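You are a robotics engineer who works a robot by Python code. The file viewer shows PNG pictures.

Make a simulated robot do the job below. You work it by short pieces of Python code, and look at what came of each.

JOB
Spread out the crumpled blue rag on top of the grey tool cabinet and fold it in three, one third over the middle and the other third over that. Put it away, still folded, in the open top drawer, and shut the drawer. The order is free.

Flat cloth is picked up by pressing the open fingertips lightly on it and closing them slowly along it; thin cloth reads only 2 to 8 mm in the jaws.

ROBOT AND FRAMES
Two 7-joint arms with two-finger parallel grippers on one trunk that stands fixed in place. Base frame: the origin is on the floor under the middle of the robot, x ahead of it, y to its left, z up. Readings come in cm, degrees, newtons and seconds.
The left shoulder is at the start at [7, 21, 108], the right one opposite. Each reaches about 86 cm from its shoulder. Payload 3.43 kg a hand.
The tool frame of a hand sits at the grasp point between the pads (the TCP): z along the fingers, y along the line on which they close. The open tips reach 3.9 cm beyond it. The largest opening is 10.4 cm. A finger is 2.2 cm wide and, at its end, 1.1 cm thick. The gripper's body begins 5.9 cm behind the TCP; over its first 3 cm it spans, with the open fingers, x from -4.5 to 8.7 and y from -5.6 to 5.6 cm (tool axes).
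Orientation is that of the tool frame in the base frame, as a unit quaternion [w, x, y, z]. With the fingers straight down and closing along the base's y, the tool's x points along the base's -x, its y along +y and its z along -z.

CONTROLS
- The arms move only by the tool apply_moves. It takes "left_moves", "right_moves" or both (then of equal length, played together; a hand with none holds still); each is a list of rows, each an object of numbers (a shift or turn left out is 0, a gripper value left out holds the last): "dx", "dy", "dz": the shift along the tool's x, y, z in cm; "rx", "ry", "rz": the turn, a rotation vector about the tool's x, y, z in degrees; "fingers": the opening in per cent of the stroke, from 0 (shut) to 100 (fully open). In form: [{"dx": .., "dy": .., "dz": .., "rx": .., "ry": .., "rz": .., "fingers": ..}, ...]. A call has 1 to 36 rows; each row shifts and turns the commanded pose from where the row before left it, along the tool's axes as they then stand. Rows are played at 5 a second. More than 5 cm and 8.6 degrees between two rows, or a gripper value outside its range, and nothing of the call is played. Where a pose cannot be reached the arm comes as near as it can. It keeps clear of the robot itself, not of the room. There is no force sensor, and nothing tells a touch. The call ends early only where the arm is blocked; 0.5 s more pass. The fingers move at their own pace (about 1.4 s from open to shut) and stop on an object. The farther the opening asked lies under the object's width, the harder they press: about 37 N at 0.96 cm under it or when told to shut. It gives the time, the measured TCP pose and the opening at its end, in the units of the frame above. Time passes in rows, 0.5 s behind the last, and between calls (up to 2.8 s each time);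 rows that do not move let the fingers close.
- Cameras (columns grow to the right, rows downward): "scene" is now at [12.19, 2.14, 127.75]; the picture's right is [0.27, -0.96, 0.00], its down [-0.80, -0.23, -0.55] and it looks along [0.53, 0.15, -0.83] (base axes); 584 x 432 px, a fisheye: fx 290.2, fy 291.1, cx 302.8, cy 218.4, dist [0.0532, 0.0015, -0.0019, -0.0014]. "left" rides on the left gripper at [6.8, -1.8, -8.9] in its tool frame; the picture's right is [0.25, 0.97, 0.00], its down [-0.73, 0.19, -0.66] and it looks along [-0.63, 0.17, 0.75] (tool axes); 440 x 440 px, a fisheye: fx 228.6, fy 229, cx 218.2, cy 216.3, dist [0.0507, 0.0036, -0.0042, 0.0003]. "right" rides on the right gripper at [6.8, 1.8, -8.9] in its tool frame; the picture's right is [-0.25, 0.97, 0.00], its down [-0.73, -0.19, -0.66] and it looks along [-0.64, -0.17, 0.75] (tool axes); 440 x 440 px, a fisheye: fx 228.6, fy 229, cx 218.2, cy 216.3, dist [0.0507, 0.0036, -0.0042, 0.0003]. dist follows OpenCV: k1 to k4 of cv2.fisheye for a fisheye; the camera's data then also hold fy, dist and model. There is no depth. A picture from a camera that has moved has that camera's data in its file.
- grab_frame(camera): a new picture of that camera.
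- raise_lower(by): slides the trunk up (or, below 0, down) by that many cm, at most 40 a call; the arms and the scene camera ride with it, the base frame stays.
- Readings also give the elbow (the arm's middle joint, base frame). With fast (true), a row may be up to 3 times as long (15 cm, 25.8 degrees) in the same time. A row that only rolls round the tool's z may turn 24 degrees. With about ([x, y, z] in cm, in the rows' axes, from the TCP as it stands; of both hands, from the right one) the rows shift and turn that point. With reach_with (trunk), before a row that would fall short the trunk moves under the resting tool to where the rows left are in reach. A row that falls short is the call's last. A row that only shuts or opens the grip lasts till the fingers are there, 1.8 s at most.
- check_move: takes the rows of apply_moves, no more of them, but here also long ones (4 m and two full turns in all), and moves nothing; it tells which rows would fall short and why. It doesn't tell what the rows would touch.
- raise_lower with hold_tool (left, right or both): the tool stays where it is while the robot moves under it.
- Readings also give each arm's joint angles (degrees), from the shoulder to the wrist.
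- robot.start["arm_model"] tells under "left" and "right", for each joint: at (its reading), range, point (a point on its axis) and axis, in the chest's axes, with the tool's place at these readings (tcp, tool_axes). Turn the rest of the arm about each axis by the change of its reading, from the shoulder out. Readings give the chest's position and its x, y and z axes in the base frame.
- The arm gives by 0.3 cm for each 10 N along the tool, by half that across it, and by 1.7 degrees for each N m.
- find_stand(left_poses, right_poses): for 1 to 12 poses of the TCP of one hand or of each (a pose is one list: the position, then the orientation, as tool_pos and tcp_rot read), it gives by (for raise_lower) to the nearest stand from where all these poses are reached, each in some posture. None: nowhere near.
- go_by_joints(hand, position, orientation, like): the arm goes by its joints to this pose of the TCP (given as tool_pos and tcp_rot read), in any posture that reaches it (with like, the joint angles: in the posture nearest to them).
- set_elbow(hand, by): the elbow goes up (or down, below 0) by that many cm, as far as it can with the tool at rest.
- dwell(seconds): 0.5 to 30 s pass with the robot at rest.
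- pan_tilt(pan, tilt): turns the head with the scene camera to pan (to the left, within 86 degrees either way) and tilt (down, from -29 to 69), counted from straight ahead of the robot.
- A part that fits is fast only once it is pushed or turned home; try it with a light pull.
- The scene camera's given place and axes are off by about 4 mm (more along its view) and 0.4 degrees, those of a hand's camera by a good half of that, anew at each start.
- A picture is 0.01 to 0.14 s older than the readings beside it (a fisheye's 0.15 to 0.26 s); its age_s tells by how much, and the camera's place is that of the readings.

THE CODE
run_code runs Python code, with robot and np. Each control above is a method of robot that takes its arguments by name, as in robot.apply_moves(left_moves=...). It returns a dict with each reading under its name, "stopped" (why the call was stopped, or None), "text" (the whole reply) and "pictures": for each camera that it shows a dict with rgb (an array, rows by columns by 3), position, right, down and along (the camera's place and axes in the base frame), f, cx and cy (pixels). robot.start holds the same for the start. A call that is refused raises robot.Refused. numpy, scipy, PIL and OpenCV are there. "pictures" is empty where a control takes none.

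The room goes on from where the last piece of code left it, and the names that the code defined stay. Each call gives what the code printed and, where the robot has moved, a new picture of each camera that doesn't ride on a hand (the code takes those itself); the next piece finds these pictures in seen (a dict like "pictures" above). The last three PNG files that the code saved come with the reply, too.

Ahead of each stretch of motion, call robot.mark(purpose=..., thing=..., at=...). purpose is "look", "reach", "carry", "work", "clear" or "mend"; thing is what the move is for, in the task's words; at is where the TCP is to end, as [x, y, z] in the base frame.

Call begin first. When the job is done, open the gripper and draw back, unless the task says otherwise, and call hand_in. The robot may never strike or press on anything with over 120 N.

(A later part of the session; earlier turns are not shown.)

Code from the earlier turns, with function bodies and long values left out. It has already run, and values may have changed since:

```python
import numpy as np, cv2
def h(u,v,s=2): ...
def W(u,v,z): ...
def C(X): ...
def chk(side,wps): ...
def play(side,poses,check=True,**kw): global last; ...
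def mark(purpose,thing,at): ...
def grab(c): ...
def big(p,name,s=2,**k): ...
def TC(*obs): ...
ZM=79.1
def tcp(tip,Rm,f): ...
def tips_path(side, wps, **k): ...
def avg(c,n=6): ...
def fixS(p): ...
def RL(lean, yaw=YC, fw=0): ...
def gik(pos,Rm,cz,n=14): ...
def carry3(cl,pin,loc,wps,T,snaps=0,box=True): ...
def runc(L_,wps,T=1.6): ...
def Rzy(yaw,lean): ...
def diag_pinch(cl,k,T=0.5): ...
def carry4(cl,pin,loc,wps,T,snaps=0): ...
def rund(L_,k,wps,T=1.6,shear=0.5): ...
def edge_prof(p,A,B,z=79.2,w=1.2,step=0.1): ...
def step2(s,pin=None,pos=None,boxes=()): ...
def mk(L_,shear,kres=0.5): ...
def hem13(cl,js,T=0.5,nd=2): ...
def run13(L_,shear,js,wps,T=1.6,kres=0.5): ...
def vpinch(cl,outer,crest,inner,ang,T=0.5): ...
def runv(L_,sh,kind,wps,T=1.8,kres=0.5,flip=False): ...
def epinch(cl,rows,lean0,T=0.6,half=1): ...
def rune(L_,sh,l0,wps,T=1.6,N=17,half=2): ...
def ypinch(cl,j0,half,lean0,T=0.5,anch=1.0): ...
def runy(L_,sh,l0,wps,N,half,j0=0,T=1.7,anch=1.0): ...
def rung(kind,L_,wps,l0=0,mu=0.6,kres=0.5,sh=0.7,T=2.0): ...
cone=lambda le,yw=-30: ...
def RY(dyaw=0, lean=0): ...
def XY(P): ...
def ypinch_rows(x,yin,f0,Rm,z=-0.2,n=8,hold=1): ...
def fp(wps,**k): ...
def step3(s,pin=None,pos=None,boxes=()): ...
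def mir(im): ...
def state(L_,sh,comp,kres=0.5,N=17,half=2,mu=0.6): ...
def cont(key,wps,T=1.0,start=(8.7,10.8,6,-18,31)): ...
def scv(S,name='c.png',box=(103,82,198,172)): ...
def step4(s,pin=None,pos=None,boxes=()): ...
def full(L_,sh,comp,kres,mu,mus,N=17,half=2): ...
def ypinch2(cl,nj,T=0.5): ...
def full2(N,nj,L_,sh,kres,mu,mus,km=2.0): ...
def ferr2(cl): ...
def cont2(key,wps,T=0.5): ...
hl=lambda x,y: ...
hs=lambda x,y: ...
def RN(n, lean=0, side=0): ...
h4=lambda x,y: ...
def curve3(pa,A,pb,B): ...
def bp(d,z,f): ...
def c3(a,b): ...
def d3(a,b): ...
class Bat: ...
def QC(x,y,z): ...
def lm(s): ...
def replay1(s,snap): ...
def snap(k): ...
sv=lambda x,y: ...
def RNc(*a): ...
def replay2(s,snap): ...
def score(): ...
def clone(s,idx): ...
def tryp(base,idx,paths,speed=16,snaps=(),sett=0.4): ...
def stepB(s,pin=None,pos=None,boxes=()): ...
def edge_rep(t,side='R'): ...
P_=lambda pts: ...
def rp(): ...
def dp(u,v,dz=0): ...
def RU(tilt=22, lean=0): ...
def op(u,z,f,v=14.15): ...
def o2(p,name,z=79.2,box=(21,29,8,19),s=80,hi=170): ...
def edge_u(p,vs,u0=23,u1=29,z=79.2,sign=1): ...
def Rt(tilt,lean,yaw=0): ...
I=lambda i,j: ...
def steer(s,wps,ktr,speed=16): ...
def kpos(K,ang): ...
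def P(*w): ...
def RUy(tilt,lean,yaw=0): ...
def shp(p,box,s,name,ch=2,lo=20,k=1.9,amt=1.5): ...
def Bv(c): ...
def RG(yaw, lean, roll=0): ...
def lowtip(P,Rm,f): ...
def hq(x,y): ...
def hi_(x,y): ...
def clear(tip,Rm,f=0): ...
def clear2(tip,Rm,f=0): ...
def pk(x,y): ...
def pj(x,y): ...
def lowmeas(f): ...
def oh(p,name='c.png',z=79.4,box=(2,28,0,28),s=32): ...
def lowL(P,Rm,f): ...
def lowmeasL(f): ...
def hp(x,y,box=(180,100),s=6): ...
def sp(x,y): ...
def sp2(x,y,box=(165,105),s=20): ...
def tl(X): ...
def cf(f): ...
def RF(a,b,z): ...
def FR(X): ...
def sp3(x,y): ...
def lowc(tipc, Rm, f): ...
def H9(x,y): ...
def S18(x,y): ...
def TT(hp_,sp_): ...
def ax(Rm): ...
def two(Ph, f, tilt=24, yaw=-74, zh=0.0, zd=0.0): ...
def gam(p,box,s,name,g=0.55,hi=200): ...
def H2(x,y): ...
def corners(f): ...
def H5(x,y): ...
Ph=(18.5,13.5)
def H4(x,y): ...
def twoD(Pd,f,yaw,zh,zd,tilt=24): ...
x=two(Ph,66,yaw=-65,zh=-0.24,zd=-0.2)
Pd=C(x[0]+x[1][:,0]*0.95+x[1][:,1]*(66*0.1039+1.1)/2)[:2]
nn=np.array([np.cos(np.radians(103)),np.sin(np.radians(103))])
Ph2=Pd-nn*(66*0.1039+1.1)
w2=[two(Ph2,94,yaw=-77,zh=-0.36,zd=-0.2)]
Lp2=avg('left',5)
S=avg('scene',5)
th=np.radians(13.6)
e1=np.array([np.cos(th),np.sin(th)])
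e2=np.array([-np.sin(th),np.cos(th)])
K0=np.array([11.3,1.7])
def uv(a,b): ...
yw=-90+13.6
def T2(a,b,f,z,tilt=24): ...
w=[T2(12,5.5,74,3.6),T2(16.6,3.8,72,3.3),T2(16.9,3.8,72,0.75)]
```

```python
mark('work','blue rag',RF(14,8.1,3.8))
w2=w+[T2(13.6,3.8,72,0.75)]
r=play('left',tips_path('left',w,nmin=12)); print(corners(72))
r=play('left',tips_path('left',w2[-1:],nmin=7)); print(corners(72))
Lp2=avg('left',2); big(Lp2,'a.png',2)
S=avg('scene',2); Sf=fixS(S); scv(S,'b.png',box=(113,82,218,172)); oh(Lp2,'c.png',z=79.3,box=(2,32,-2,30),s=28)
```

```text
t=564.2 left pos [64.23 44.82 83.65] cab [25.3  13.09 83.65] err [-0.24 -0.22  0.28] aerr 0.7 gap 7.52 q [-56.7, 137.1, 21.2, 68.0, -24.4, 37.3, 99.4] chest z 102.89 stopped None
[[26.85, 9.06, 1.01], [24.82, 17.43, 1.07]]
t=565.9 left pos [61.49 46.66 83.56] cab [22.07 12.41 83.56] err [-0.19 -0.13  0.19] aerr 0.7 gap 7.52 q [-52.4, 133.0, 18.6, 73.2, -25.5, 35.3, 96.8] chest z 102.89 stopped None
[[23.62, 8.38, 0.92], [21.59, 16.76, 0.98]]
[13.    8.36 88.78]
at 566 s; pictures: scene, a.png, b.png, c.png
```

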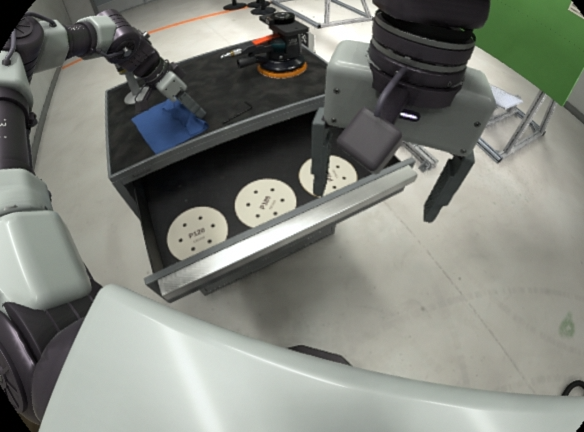

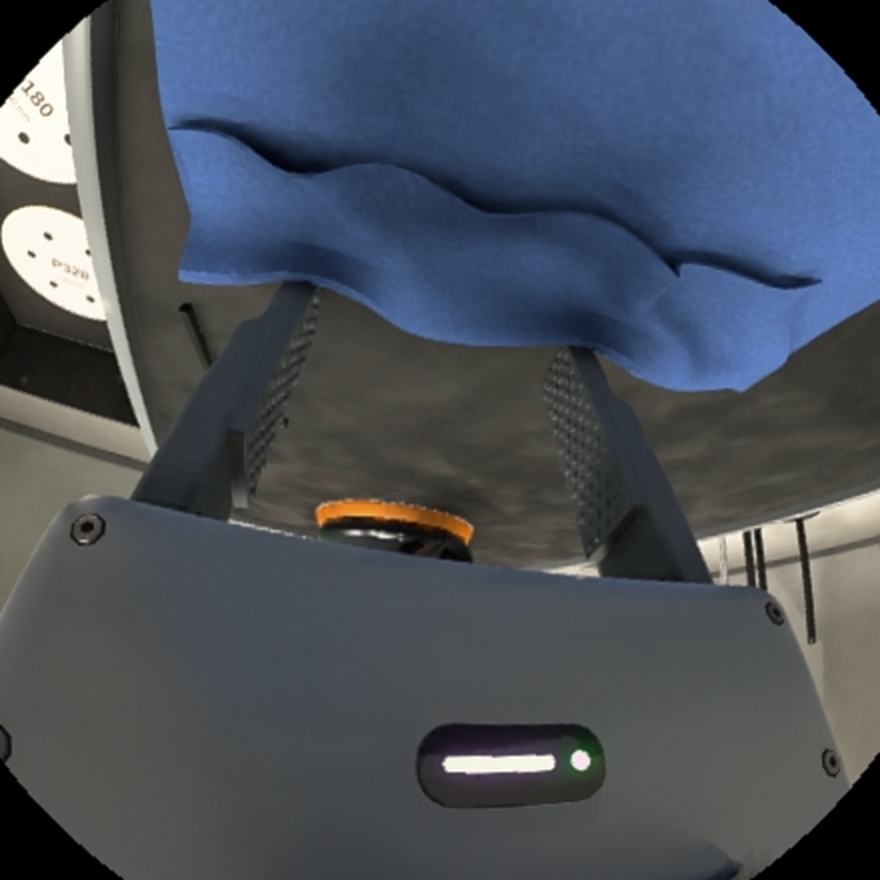

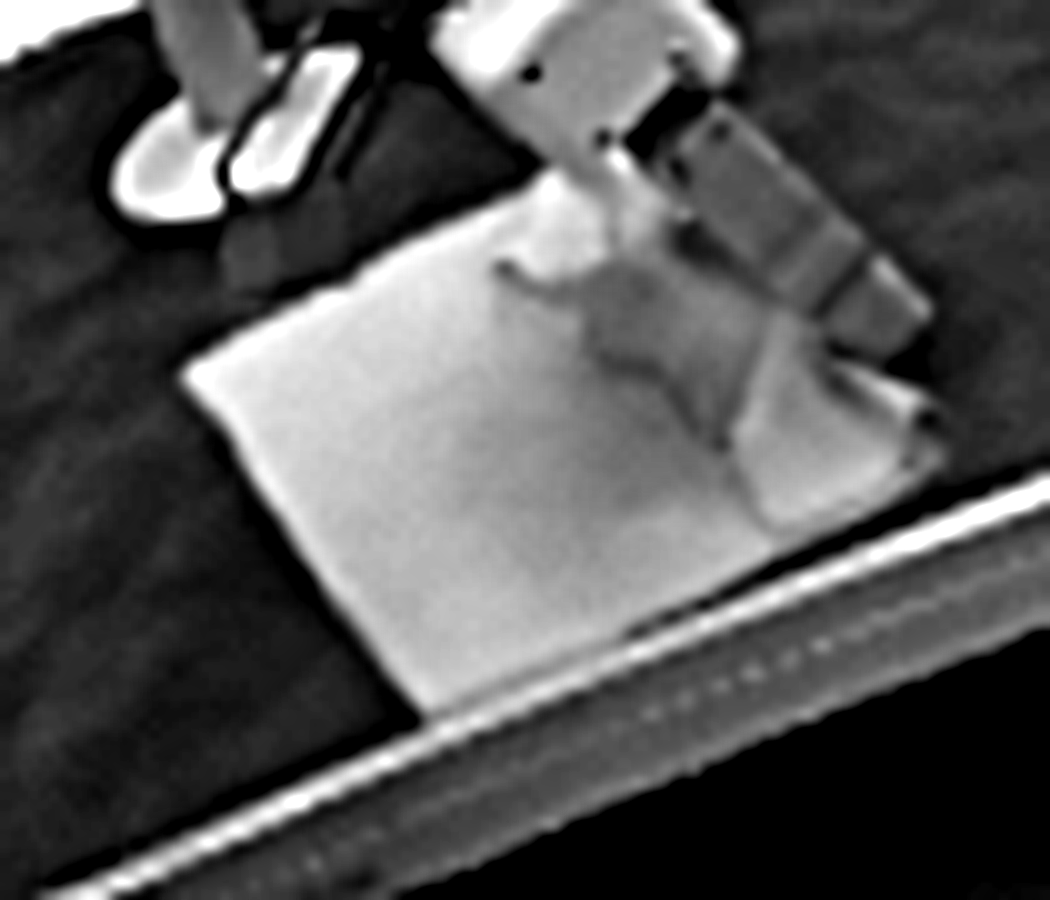

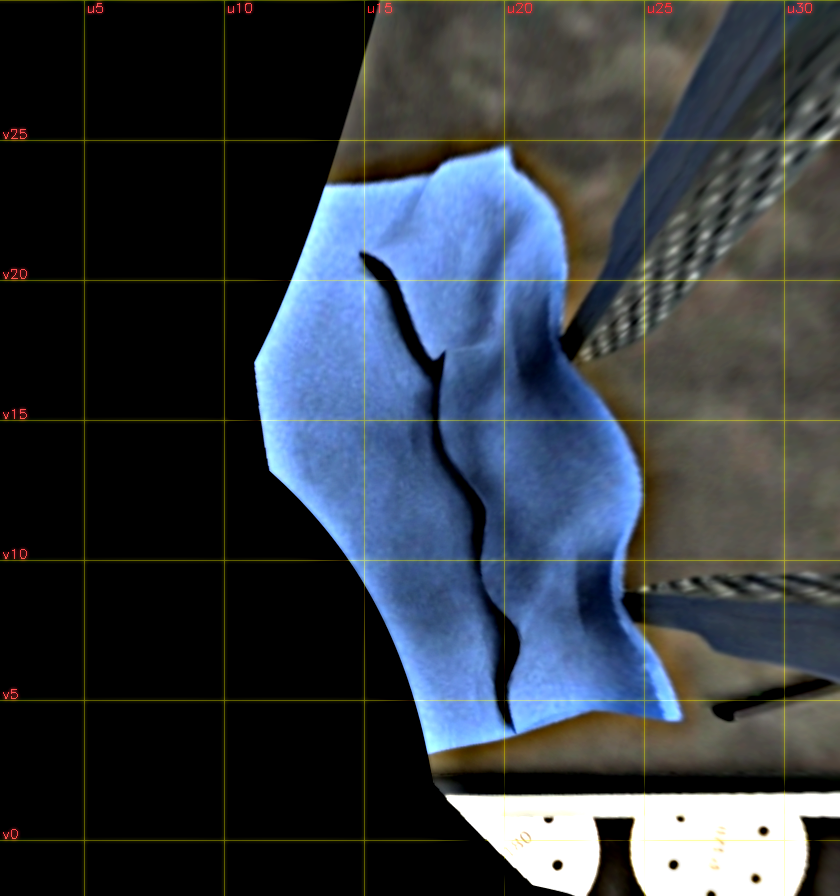

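```python
mark('mend','blue rag',RF(12,7.5,2.8))
def T3(aR,b,f,zh,zd=None,tilt=10,yaw=10): return two(uv(aR,b),f,tilt=tilt,yaw=yaw,zh=zh,zd=zh if zd is None else zd)
w=[T2(14.6,3.9,70,2.2),(RF(13.8,7.6,3.8),RUy(16,0,-35),56),T3(16.4,6.0,50,3.0),T3(16.4,6.0,50,0.7)]
w2=[T3(13.75,6.0,25,0.7)]
print(chk('left',[(tcp(*x),x[1]) for x in w+w2]),[clear2(*x) for x in w])
```

```text
every row is in reach [[8.8, 12.9, 8.5, 7.5], [9.8, 17.3, 11.0, 10.1], [12.2, 19.9, 12.6, 10.5], [12.3, 20.1, 12.1, 8.2]]
at 566 s; pictures: scene
```

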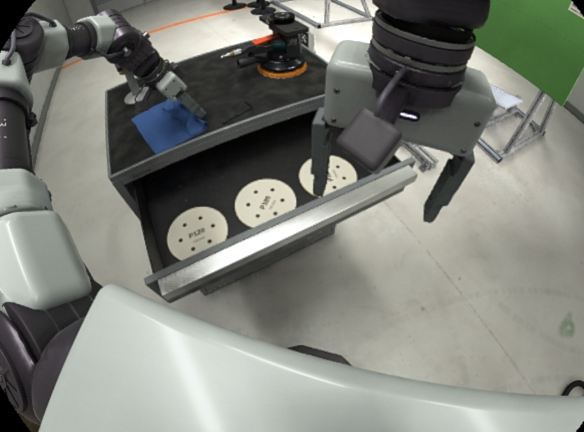

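```python
r=play('left',tips_path('left',w,nmin=12)); print(corners(50))
Lp2=avg('left',2); big(Lp2,'a.png',2); oh(Lp2,'c.png',z=79.3,box=(2,32,-2,30),s=28)
```

```text
t=569.4 left pos [60.83 45.52 83.21] cab [22.42 11.14 83.21] err [-0.24  0.1   0.24] aerr 0.6 gap 5.19 q [-62.6, 143.3, 38.4, 64.0, -65.1, 24.2, 170.0] chest z 103.06 stopped None
[[25.62, 11.31, 0.97], [19.43, 10.19, 0.91]]
[25.64  3.28 90.81]
at 569 s; pictures: scene, a.png, c.png
```

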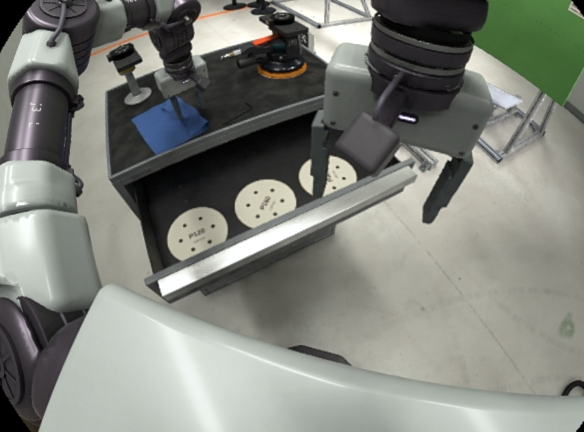

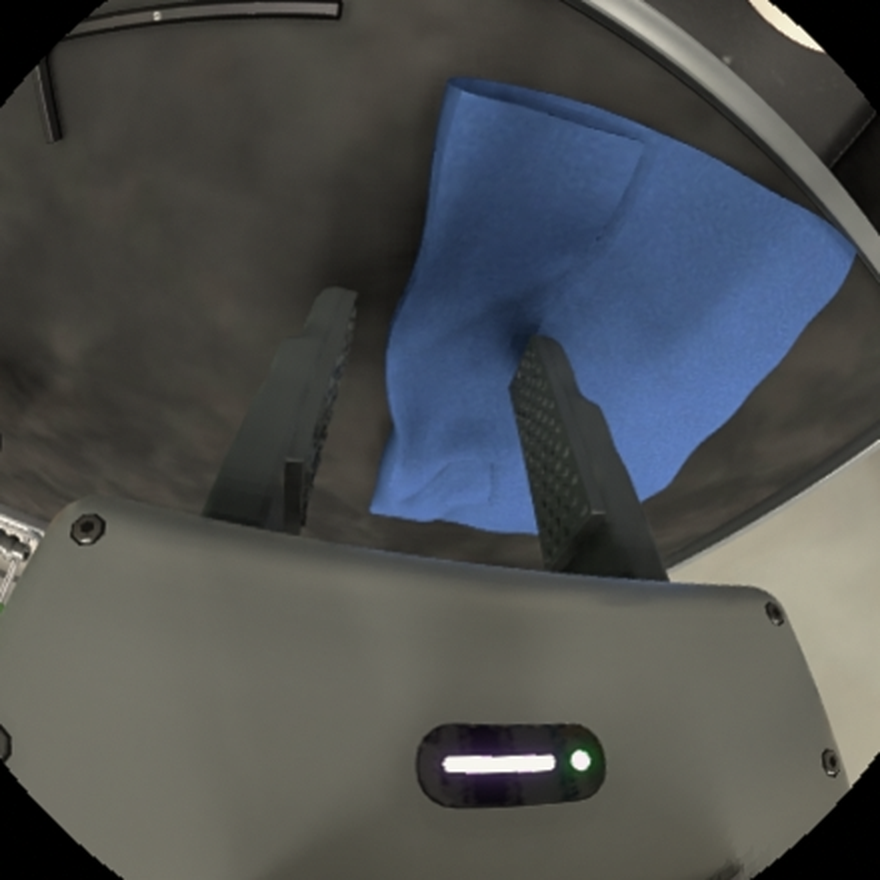

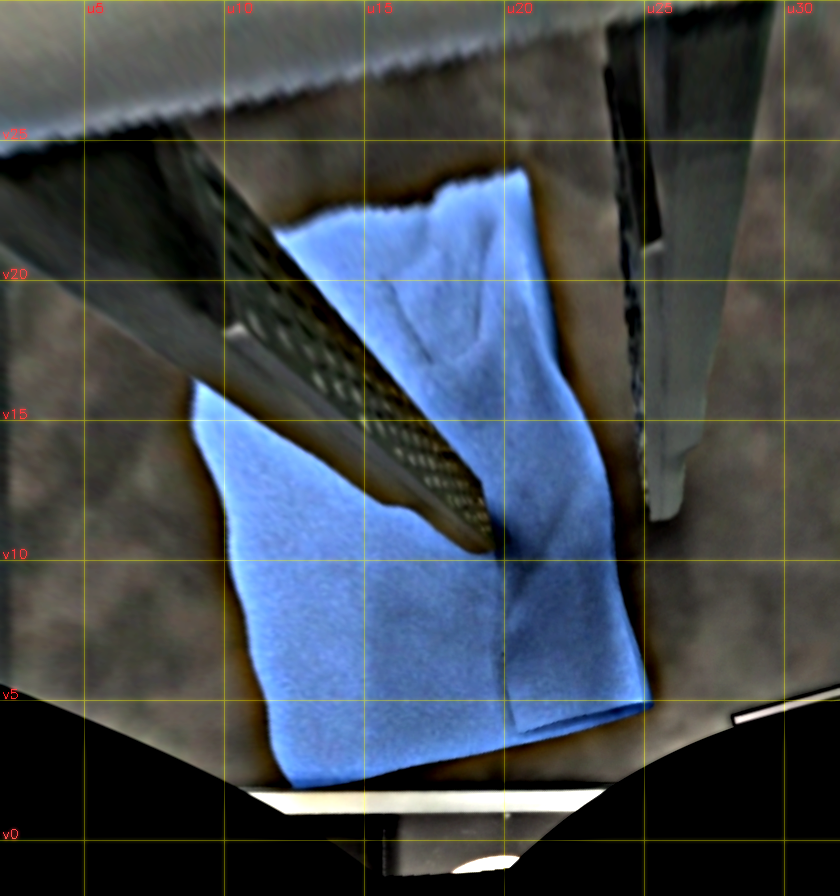

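```python
w=[T3(14.45,6.0,23,0.7),T3(14.4,6.0,23,-0.3,-0.24)]
w2=[T3(14.4,6.0,44,-0.32,-0.24)]
print(chk('left',[(tcp(*x),x[1]) for x in w+w2]))
r=play('left',tips_path('left',w,nmin=8)); print(corners(23))
La=grab('left'); gam(La,(130,60,330,260),4,'a.png',g=0.8,hi=170)
r=play('left',tips_path('left',w2,nmin=7)); print(corners(44))
Lp2=avg('left',2); big(Lp2,'b.png',2); oh(Lp2,'c.png',z=79.1,box=(2,32,-2,30),s=28)
```

```text
every row is in reach
t=571.2 left pos [60.31 45.69 81.85] cab [21.94 10.89 81.85] err [-0.29 -0.01  0.3 ] aerr 0.9 gap 2.31 q [-63.6, 142.5, 38.4, 65.5, -64.3, 22.4, 170.8] chest z 103.17 stopped None
[[23.69, 10.72, 0.02], [20.34, 10.12, 0.03]]
t=573.6 left pos [59.38 46.25 82.22] cab [20.89 10.61 82.22] err [-0.29 -0.04  0.33] aerr 0.3 gap 4.56 q [-62.4, 141.4, 38.1, 67.0, -65.0, 22.3, 170.3] chest z 103.16 stopped None
[[23.72, 10.68, 0.02], [18.15, 9.68, 0.08]]
[24.21  2.8  89.83]
at 574 s; pictures: scene, a.png, b.png, c.png
```

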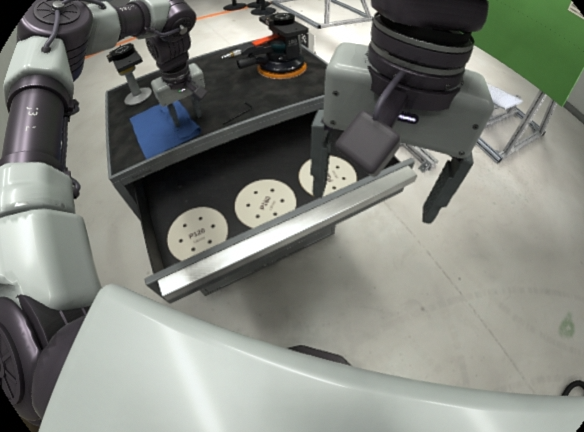

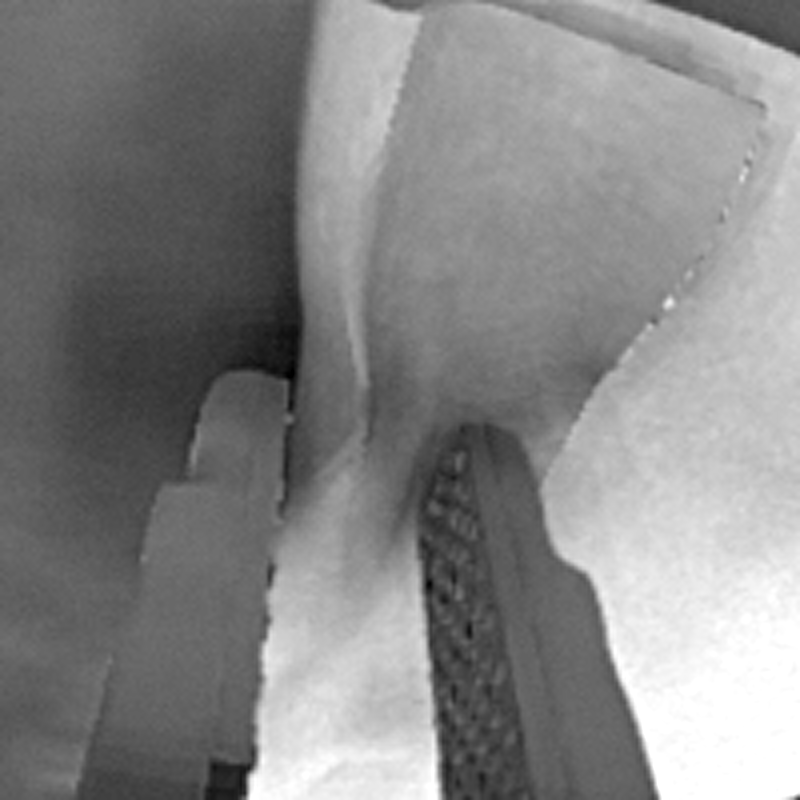

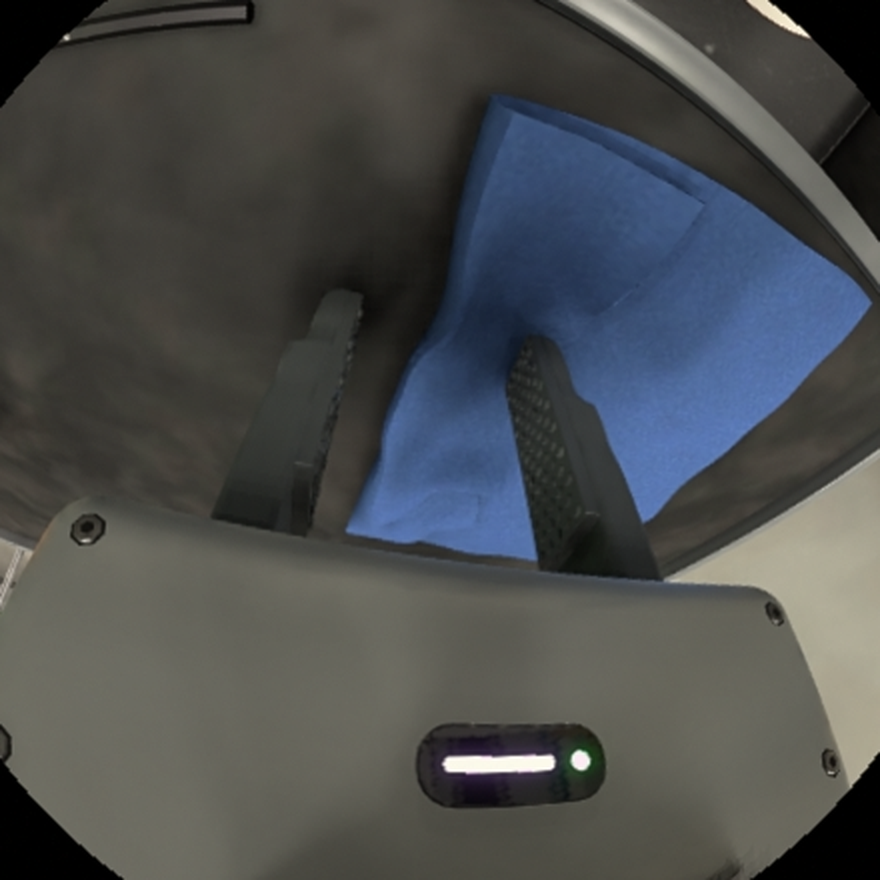

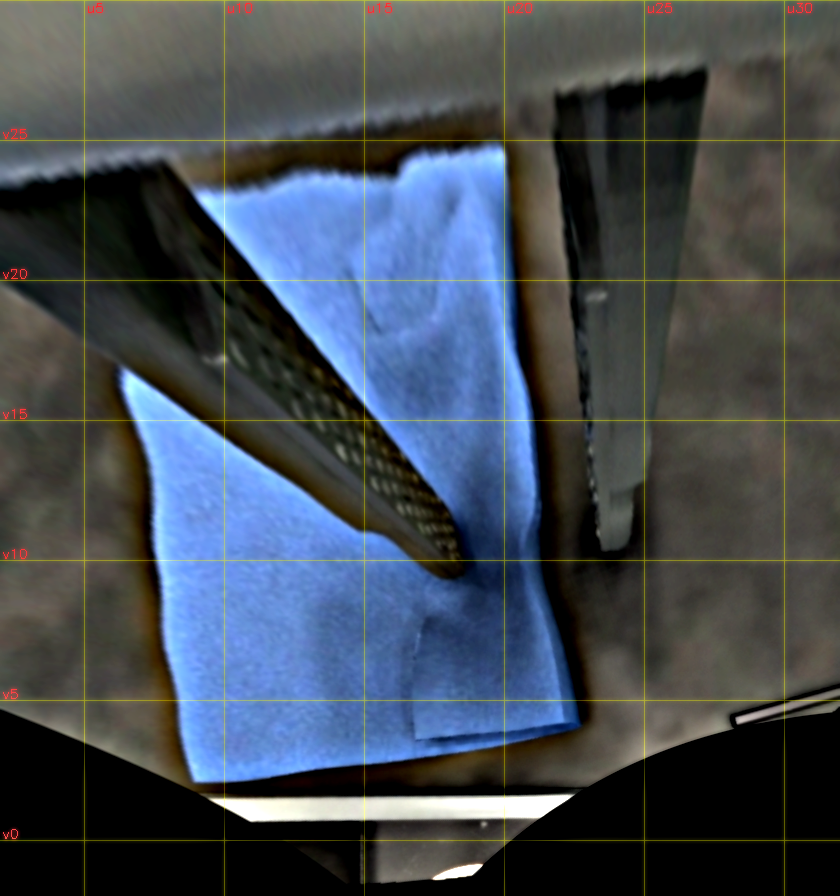

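```python
def anch(P,z,f,lean,which,tilt=10,yaw=10):
    # which=+1: anchor the +y (left) finger's low corner at P; -1: the right one
    Rm=RUy(tilt,lean,yaw); g=f*0.1039+1.1
    tip=W(P[0],P[1],ZM+z)-Rm[:,0]*0.95-which*Rm[:,1]*g/2
    return (tip,Rm,f)
x=T3(14.4,6.0,44,-0.32,-0.24)
PL=C(x[0]+x[1][:,0]*0.95+x[1][:,1]*(44*0.1039+1.1)/2)[:2]; print(PL)
w=[anch(PL,-0.1,36,-20,1),anch(PL,-0.08,20,-26,1),anch(PL,-0.15,16,-12,1),anch(PL,-0.24,16,1.5,1)]
print(chk('left',[(tcp(*x),x[1]) for x in w]))
r=play('left',tips_path('left',w,nmin=10)); print(corners(16))
La=avg('left',2); gam(La,(130,60,330,260),4,'a.png',g=0.8,hi=170)
```

```text
[18.30050564  9.93304739]
every row is in reach
t=575.8 left pos [58.28 47.   81.72] cab [19.58 10.35 81.72] err [-0.28 -0.19  0.29] aerr 0.8 gap 1.68 q [-61.4, 139.1, 37.7, 70.4, -64.7, 20.0, 170.7] chest z 103.16 stopped None
[[20.99, 10.1, -0.01], [18.25, 9.63, 0.03]]
at 576 s; pictures: scene, a.png
```

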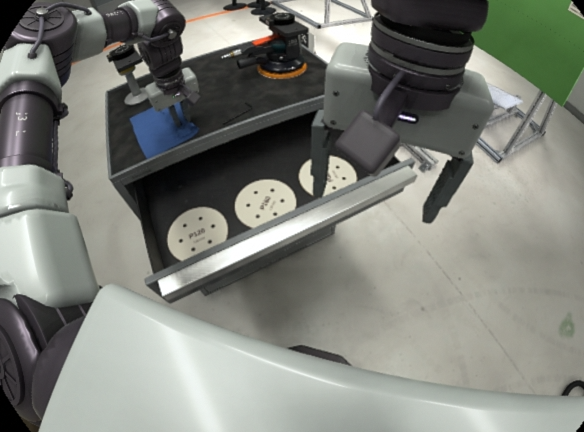

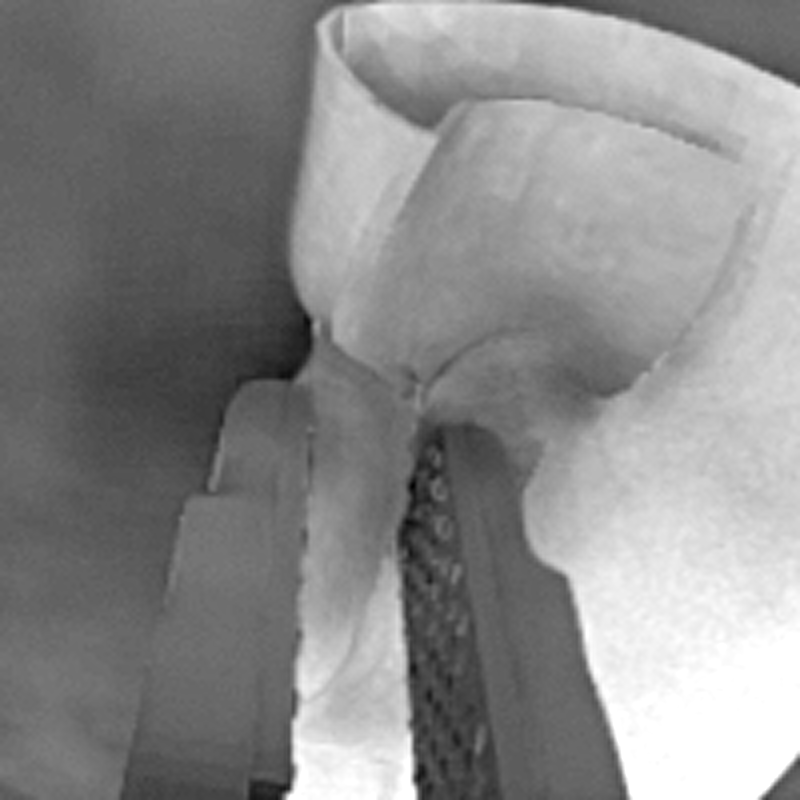

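```python
big(La,'a.png',2); oh(La,'c.png',z=79.1,box=(2,32,-2,30),s=28); S=avg('scene',3); scv(S,'b.png',box=(113,82,218,172))
```

```text
[22.92  2.44 89.29]
at 576 s; pictures: a.png, c.png, b.png
```

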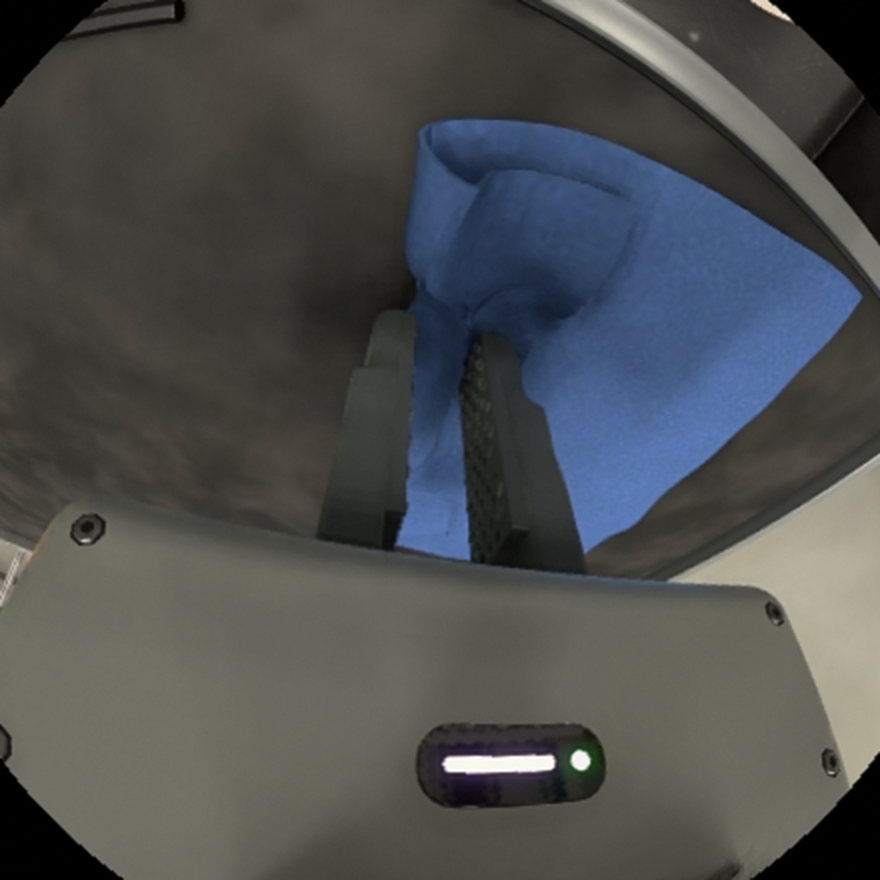

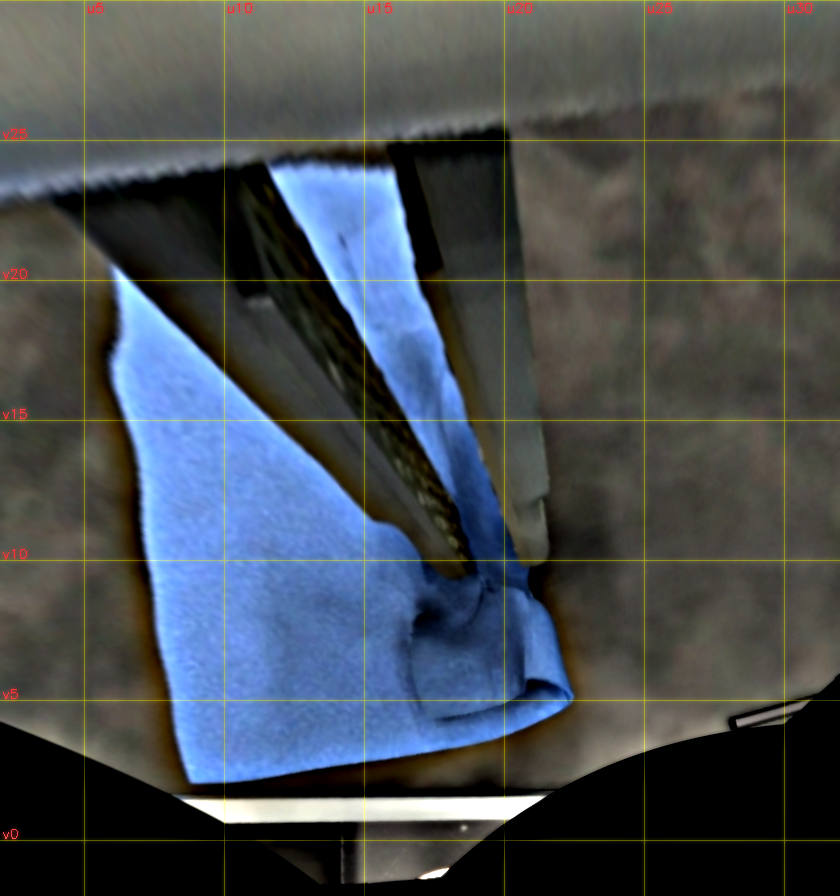

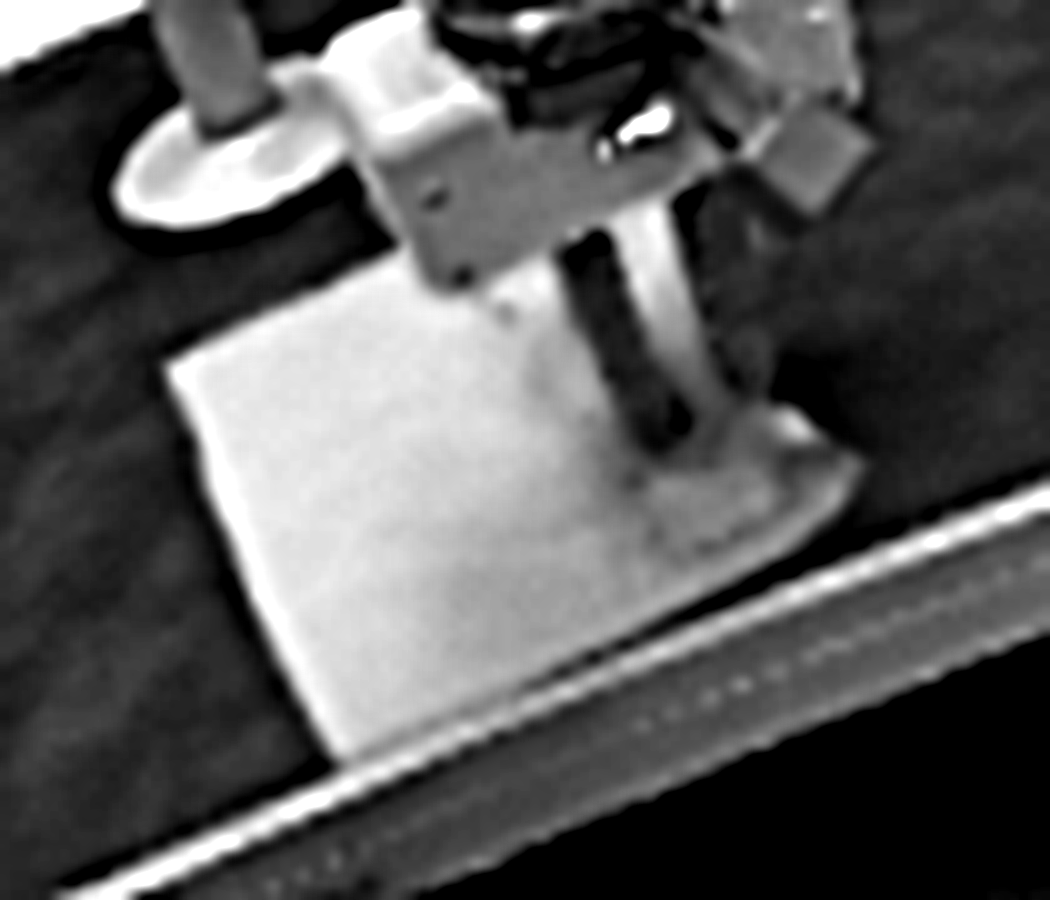

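```python
x=anch(PL,-0.24,16,1.5,1)
PRc=C(x[0]+x[1][:,0]*0.95-x[1][:,1]*(16*0.1039+1.1)/2); print(PRc-[0,0,ZM])
w=[anch(PRc[:2],-0.36,22,1.5,-1),anch(PRc[:2],-0.36,35,1.2,-1)]
r=play('left',tips_path('left',w,nmin=7)); print(corners(35))
La=avg('left',2); big(La,'a.png',2); oh(La,'c.png',z=79.1,box=(2,32,-2,30),s=28)
```

```text
[21.02000635 10.41256874 -0.3123112 ]
t=577.9 left pos [57.7  47.43 82.08] cab [18.87 10.23 82.08] err [-0.02 -0.3   0.37] aerr 0.7 gap 3.87 q [-60.2, 138.0, 37.4, 71.8, -65.1, 19.4, 170.6] chest z 103.17 stopped None
[[21.35, 10.24, 0.02], [16.45, 9.39, 0.09]]
[22.24  2.36 89.66]
at 578 s; pictures: scene, a.png, c.png
```

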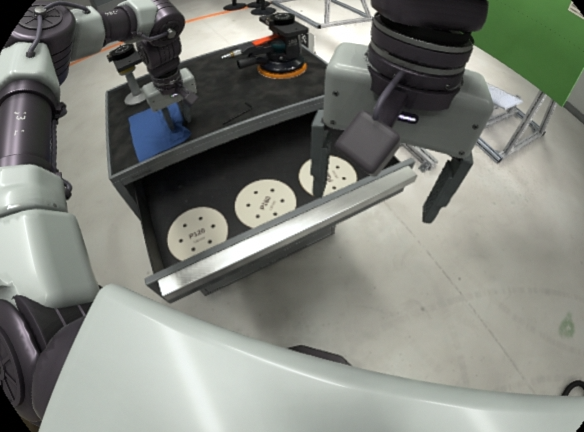

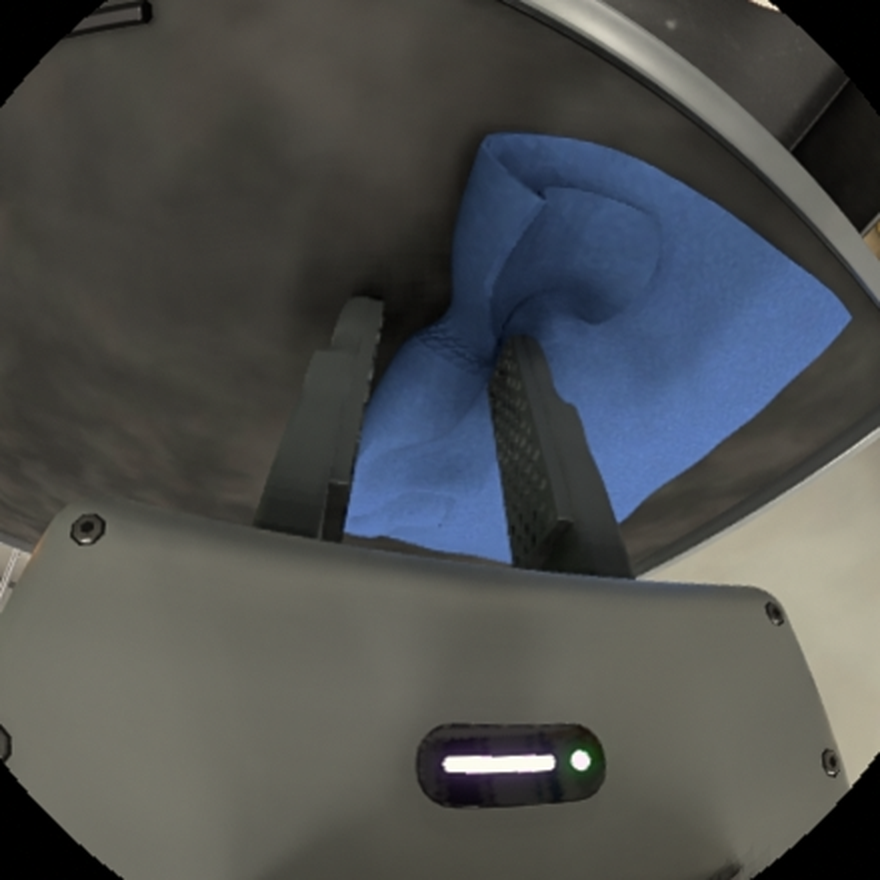

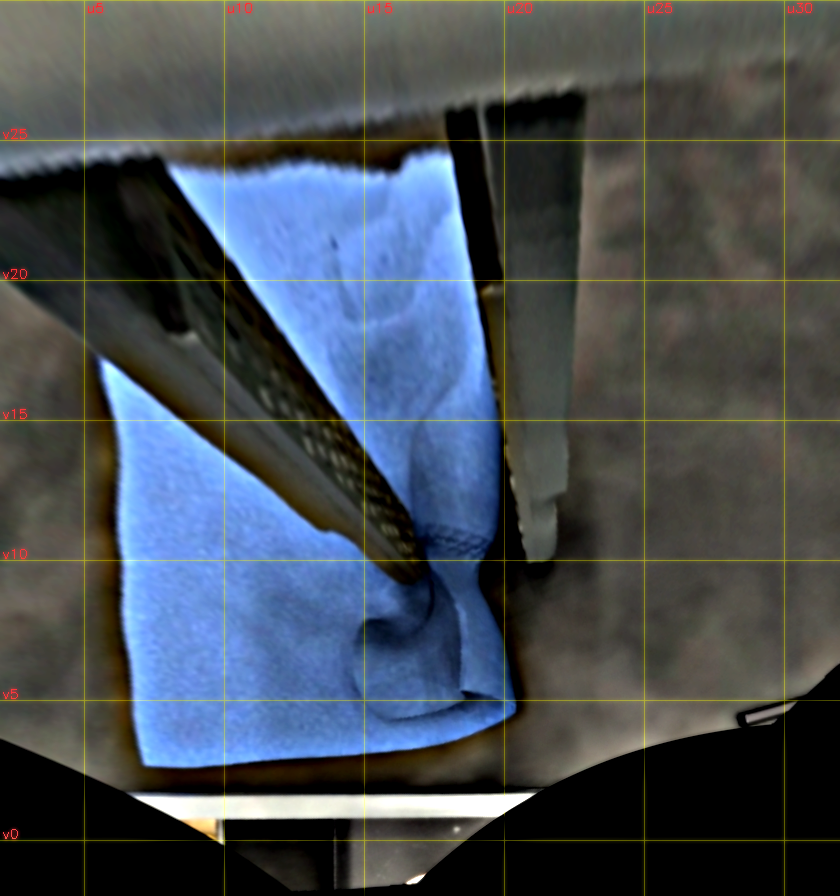

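```python
mark('clear','blue rag',W(16,11.5,ZM+10))
w=[anch(PRc[:2],1.5,35,0,-1),(W(16.5,12,ZM+7.5),RUy(0,-4,2),55)]
print(chk('left',[(tcp(*x),x[1]) for x in w]))
r=play('left',tips_path('left',w,nmin=7))
Lp=avg('left',6); S=avg('scene',6); Sf=fixS(S)
shp(Lp,(140,10,370,250),4,'a.png',k=2.0); scv(S,'b.png'); oh(Lp,'c.png',z=79.2,box=(0,28,-1,27),s=32)
```

```text
every row is in reach
t=580.9 left pos [56.96 50.58 89.87] cab [16.1  11.9  89.87] err [-0.19  0.07  0.14] aerr 0.4 gap 5.77 q [-55.6, 141.8, 27.3, 52.1, -69.9, 47.1, 145.0] chest z 103.16 stopped None
[17.59  5.08 98.83]
at 581 s; pictures: scene, a.png, b.png, c.png
```

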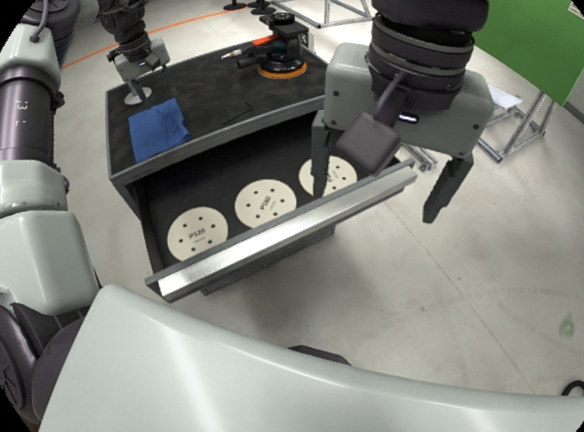

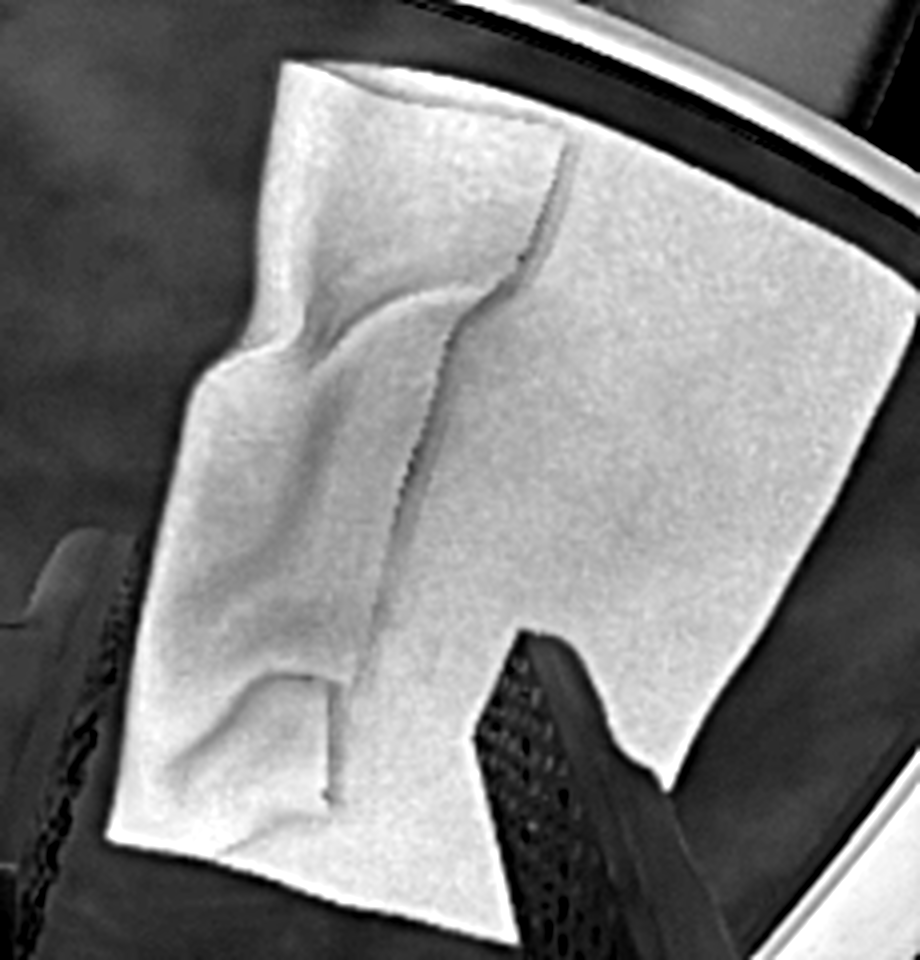

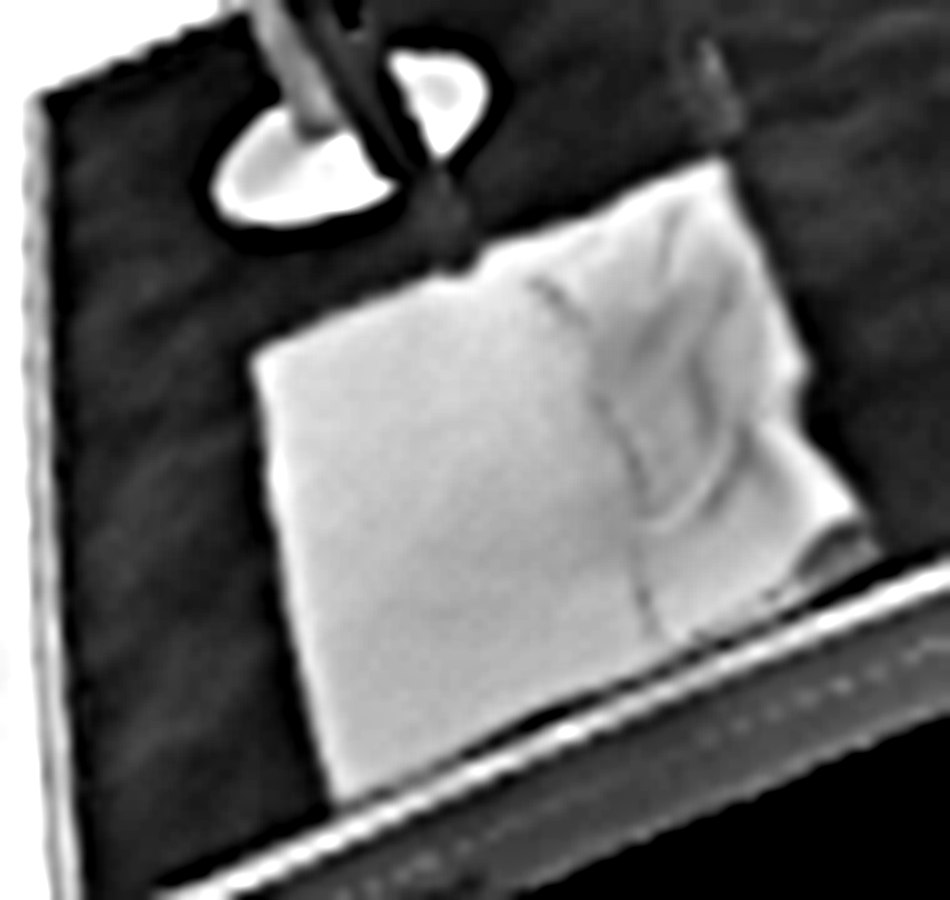

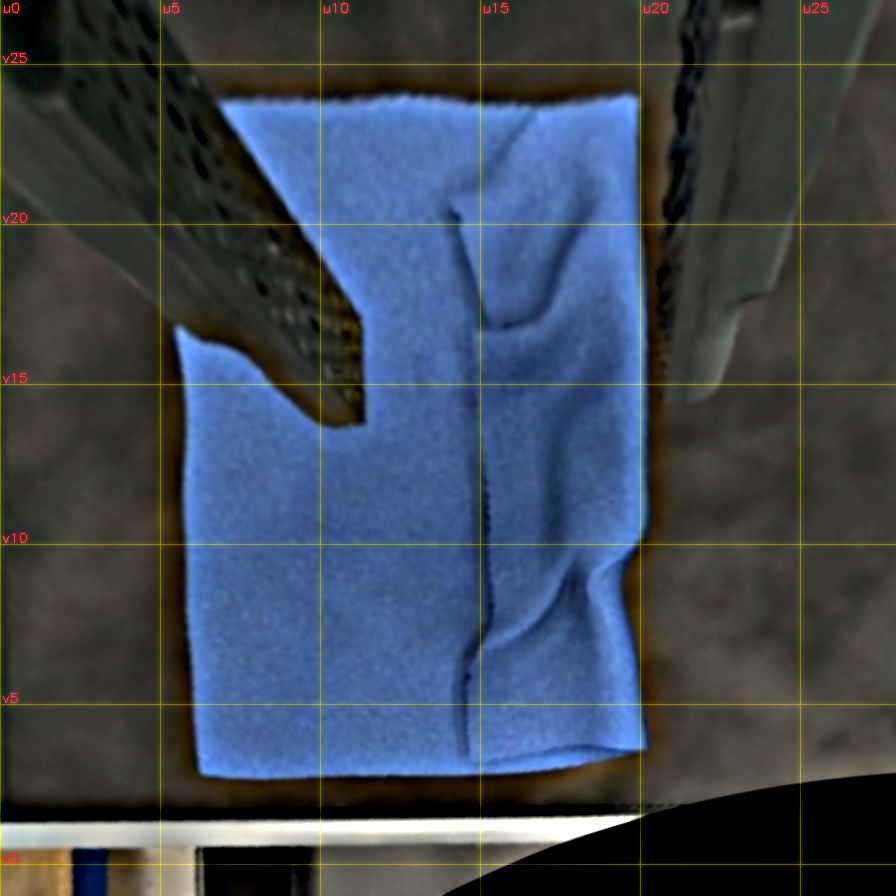

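```python
mark('mend','blue rag',W(15.8,7.3,ZM+2.8))
Rn=RUy(12,0,-80)
w=[(W(15.0,7.2,ZM+3.2),Rn,28)]
print(chk('left',[(tcp(*x),x[1]) for x in w+[(W(15.9,7.2,ZM+0.2),Rn,0),(W(15.9,16.7,ZM+0.2),RUy(12,0,-90),0),(W(14,19,ZM+0.2),RUy(12,0,-90),40)]]))
r=play('left',tips_path('left',w,nmin=10))
Lp2=avg('left',6); big(Lp2,'a.png',2); gam(Lp2,(140,80,360,240),4,'b.png',g=0.9)
```

```text
every row is in reach
t=585.0 left pos [52.18 48.26 84.9 ] cab [14.42  6.86 84.9 ] err [-0.19 -0.15 -0.02] aerr 0.4 gap 2.87 q [-40.8, 127.8, 18.4, 85.6, -48.7, 31.4, 84.0] chest z 103.13 stopped None
at 585 s; pictures: scene, a.png, b.png
```

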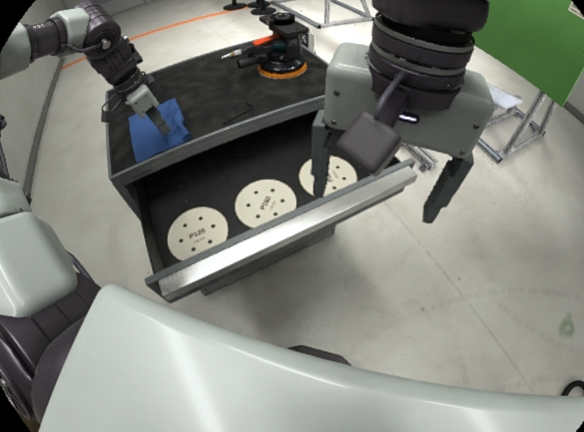

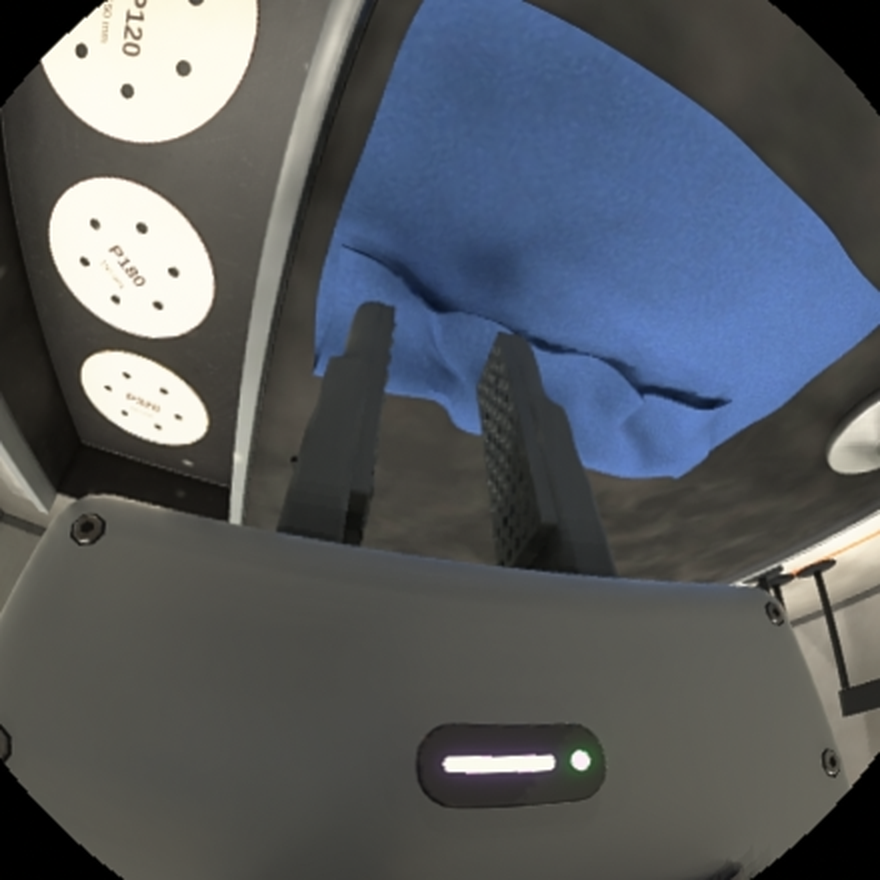

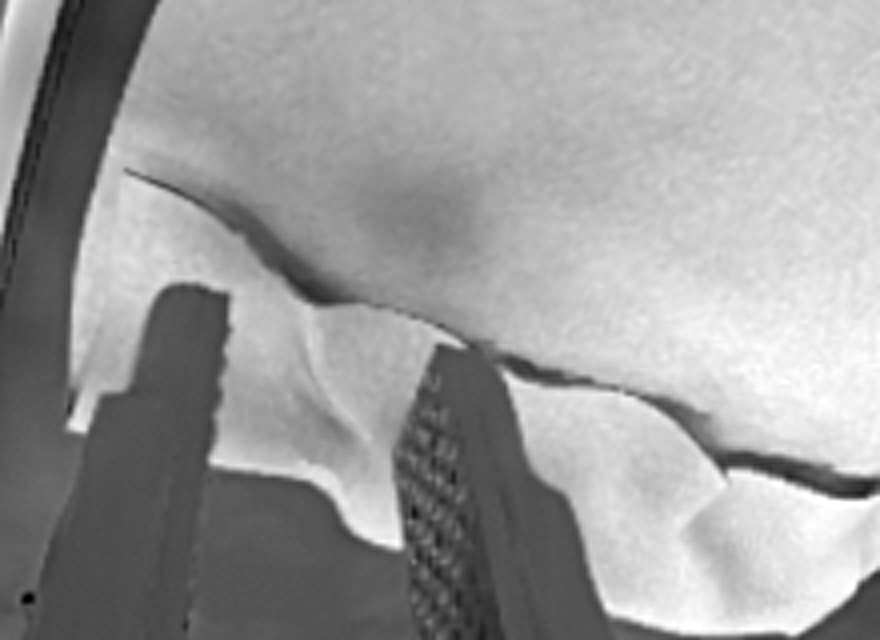

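```python
def A4(x,y): return (140+x/4-0.5,10+y/4-0.5)
def B4(x,y): return (140+x/4-0.5,80+y/4-0.5)
for name,a,b in [('K1',(565,127),(125,172)),('crest',(485,297),(310,303)),('mid',(400,297),(312,365)),('inner',(315,368),(370,445)),('bp',(347,682),(727,487)),('bp2',(268,675),(682,533)),('foldf',(283,62),(68,430))]:
    X,e=TC((Lp,*A4(*a)),(Lp2,*B4(*b))); print(name,np.round(X-[0,0,ZM],2),e)
X,e=TC((Lp,*A4(328,808)),(Lp2,*h(731,401))); print('K2',np.round(X-[0,0,ZM],2),e)
X,e=TC((Lp,*A4(108,835)),(Lp2,*h(678,477))); print('foldb',np.round(X-[0,0,ZM],2),e)
```

```text
K1 [1.473e+01 3.160e+00 1.000e-02] [0.08, 0.08]
crest [15.15  6.8   1.09] [0.01, 0.01]
mid [16.65  7.44  0.77] [0.06, 0.06]
inner [17.82  9.24  1.  ] [0.01, 0.01]
bp [15.02 15.83  1.48] [0.03, 0.03]
bp2 [16.83 16.34  1.23] [0.02, 0.02]
foldf [20.07  3.74  1.02] [0.04, 0.04]
K2 [13.92 21.07 -0.12] [0.25, 0.25]
foldb [19.89 24.08 -0.07] [0.09, 0.09]
at 585 s; pictures: none, as the robot has not moved
```

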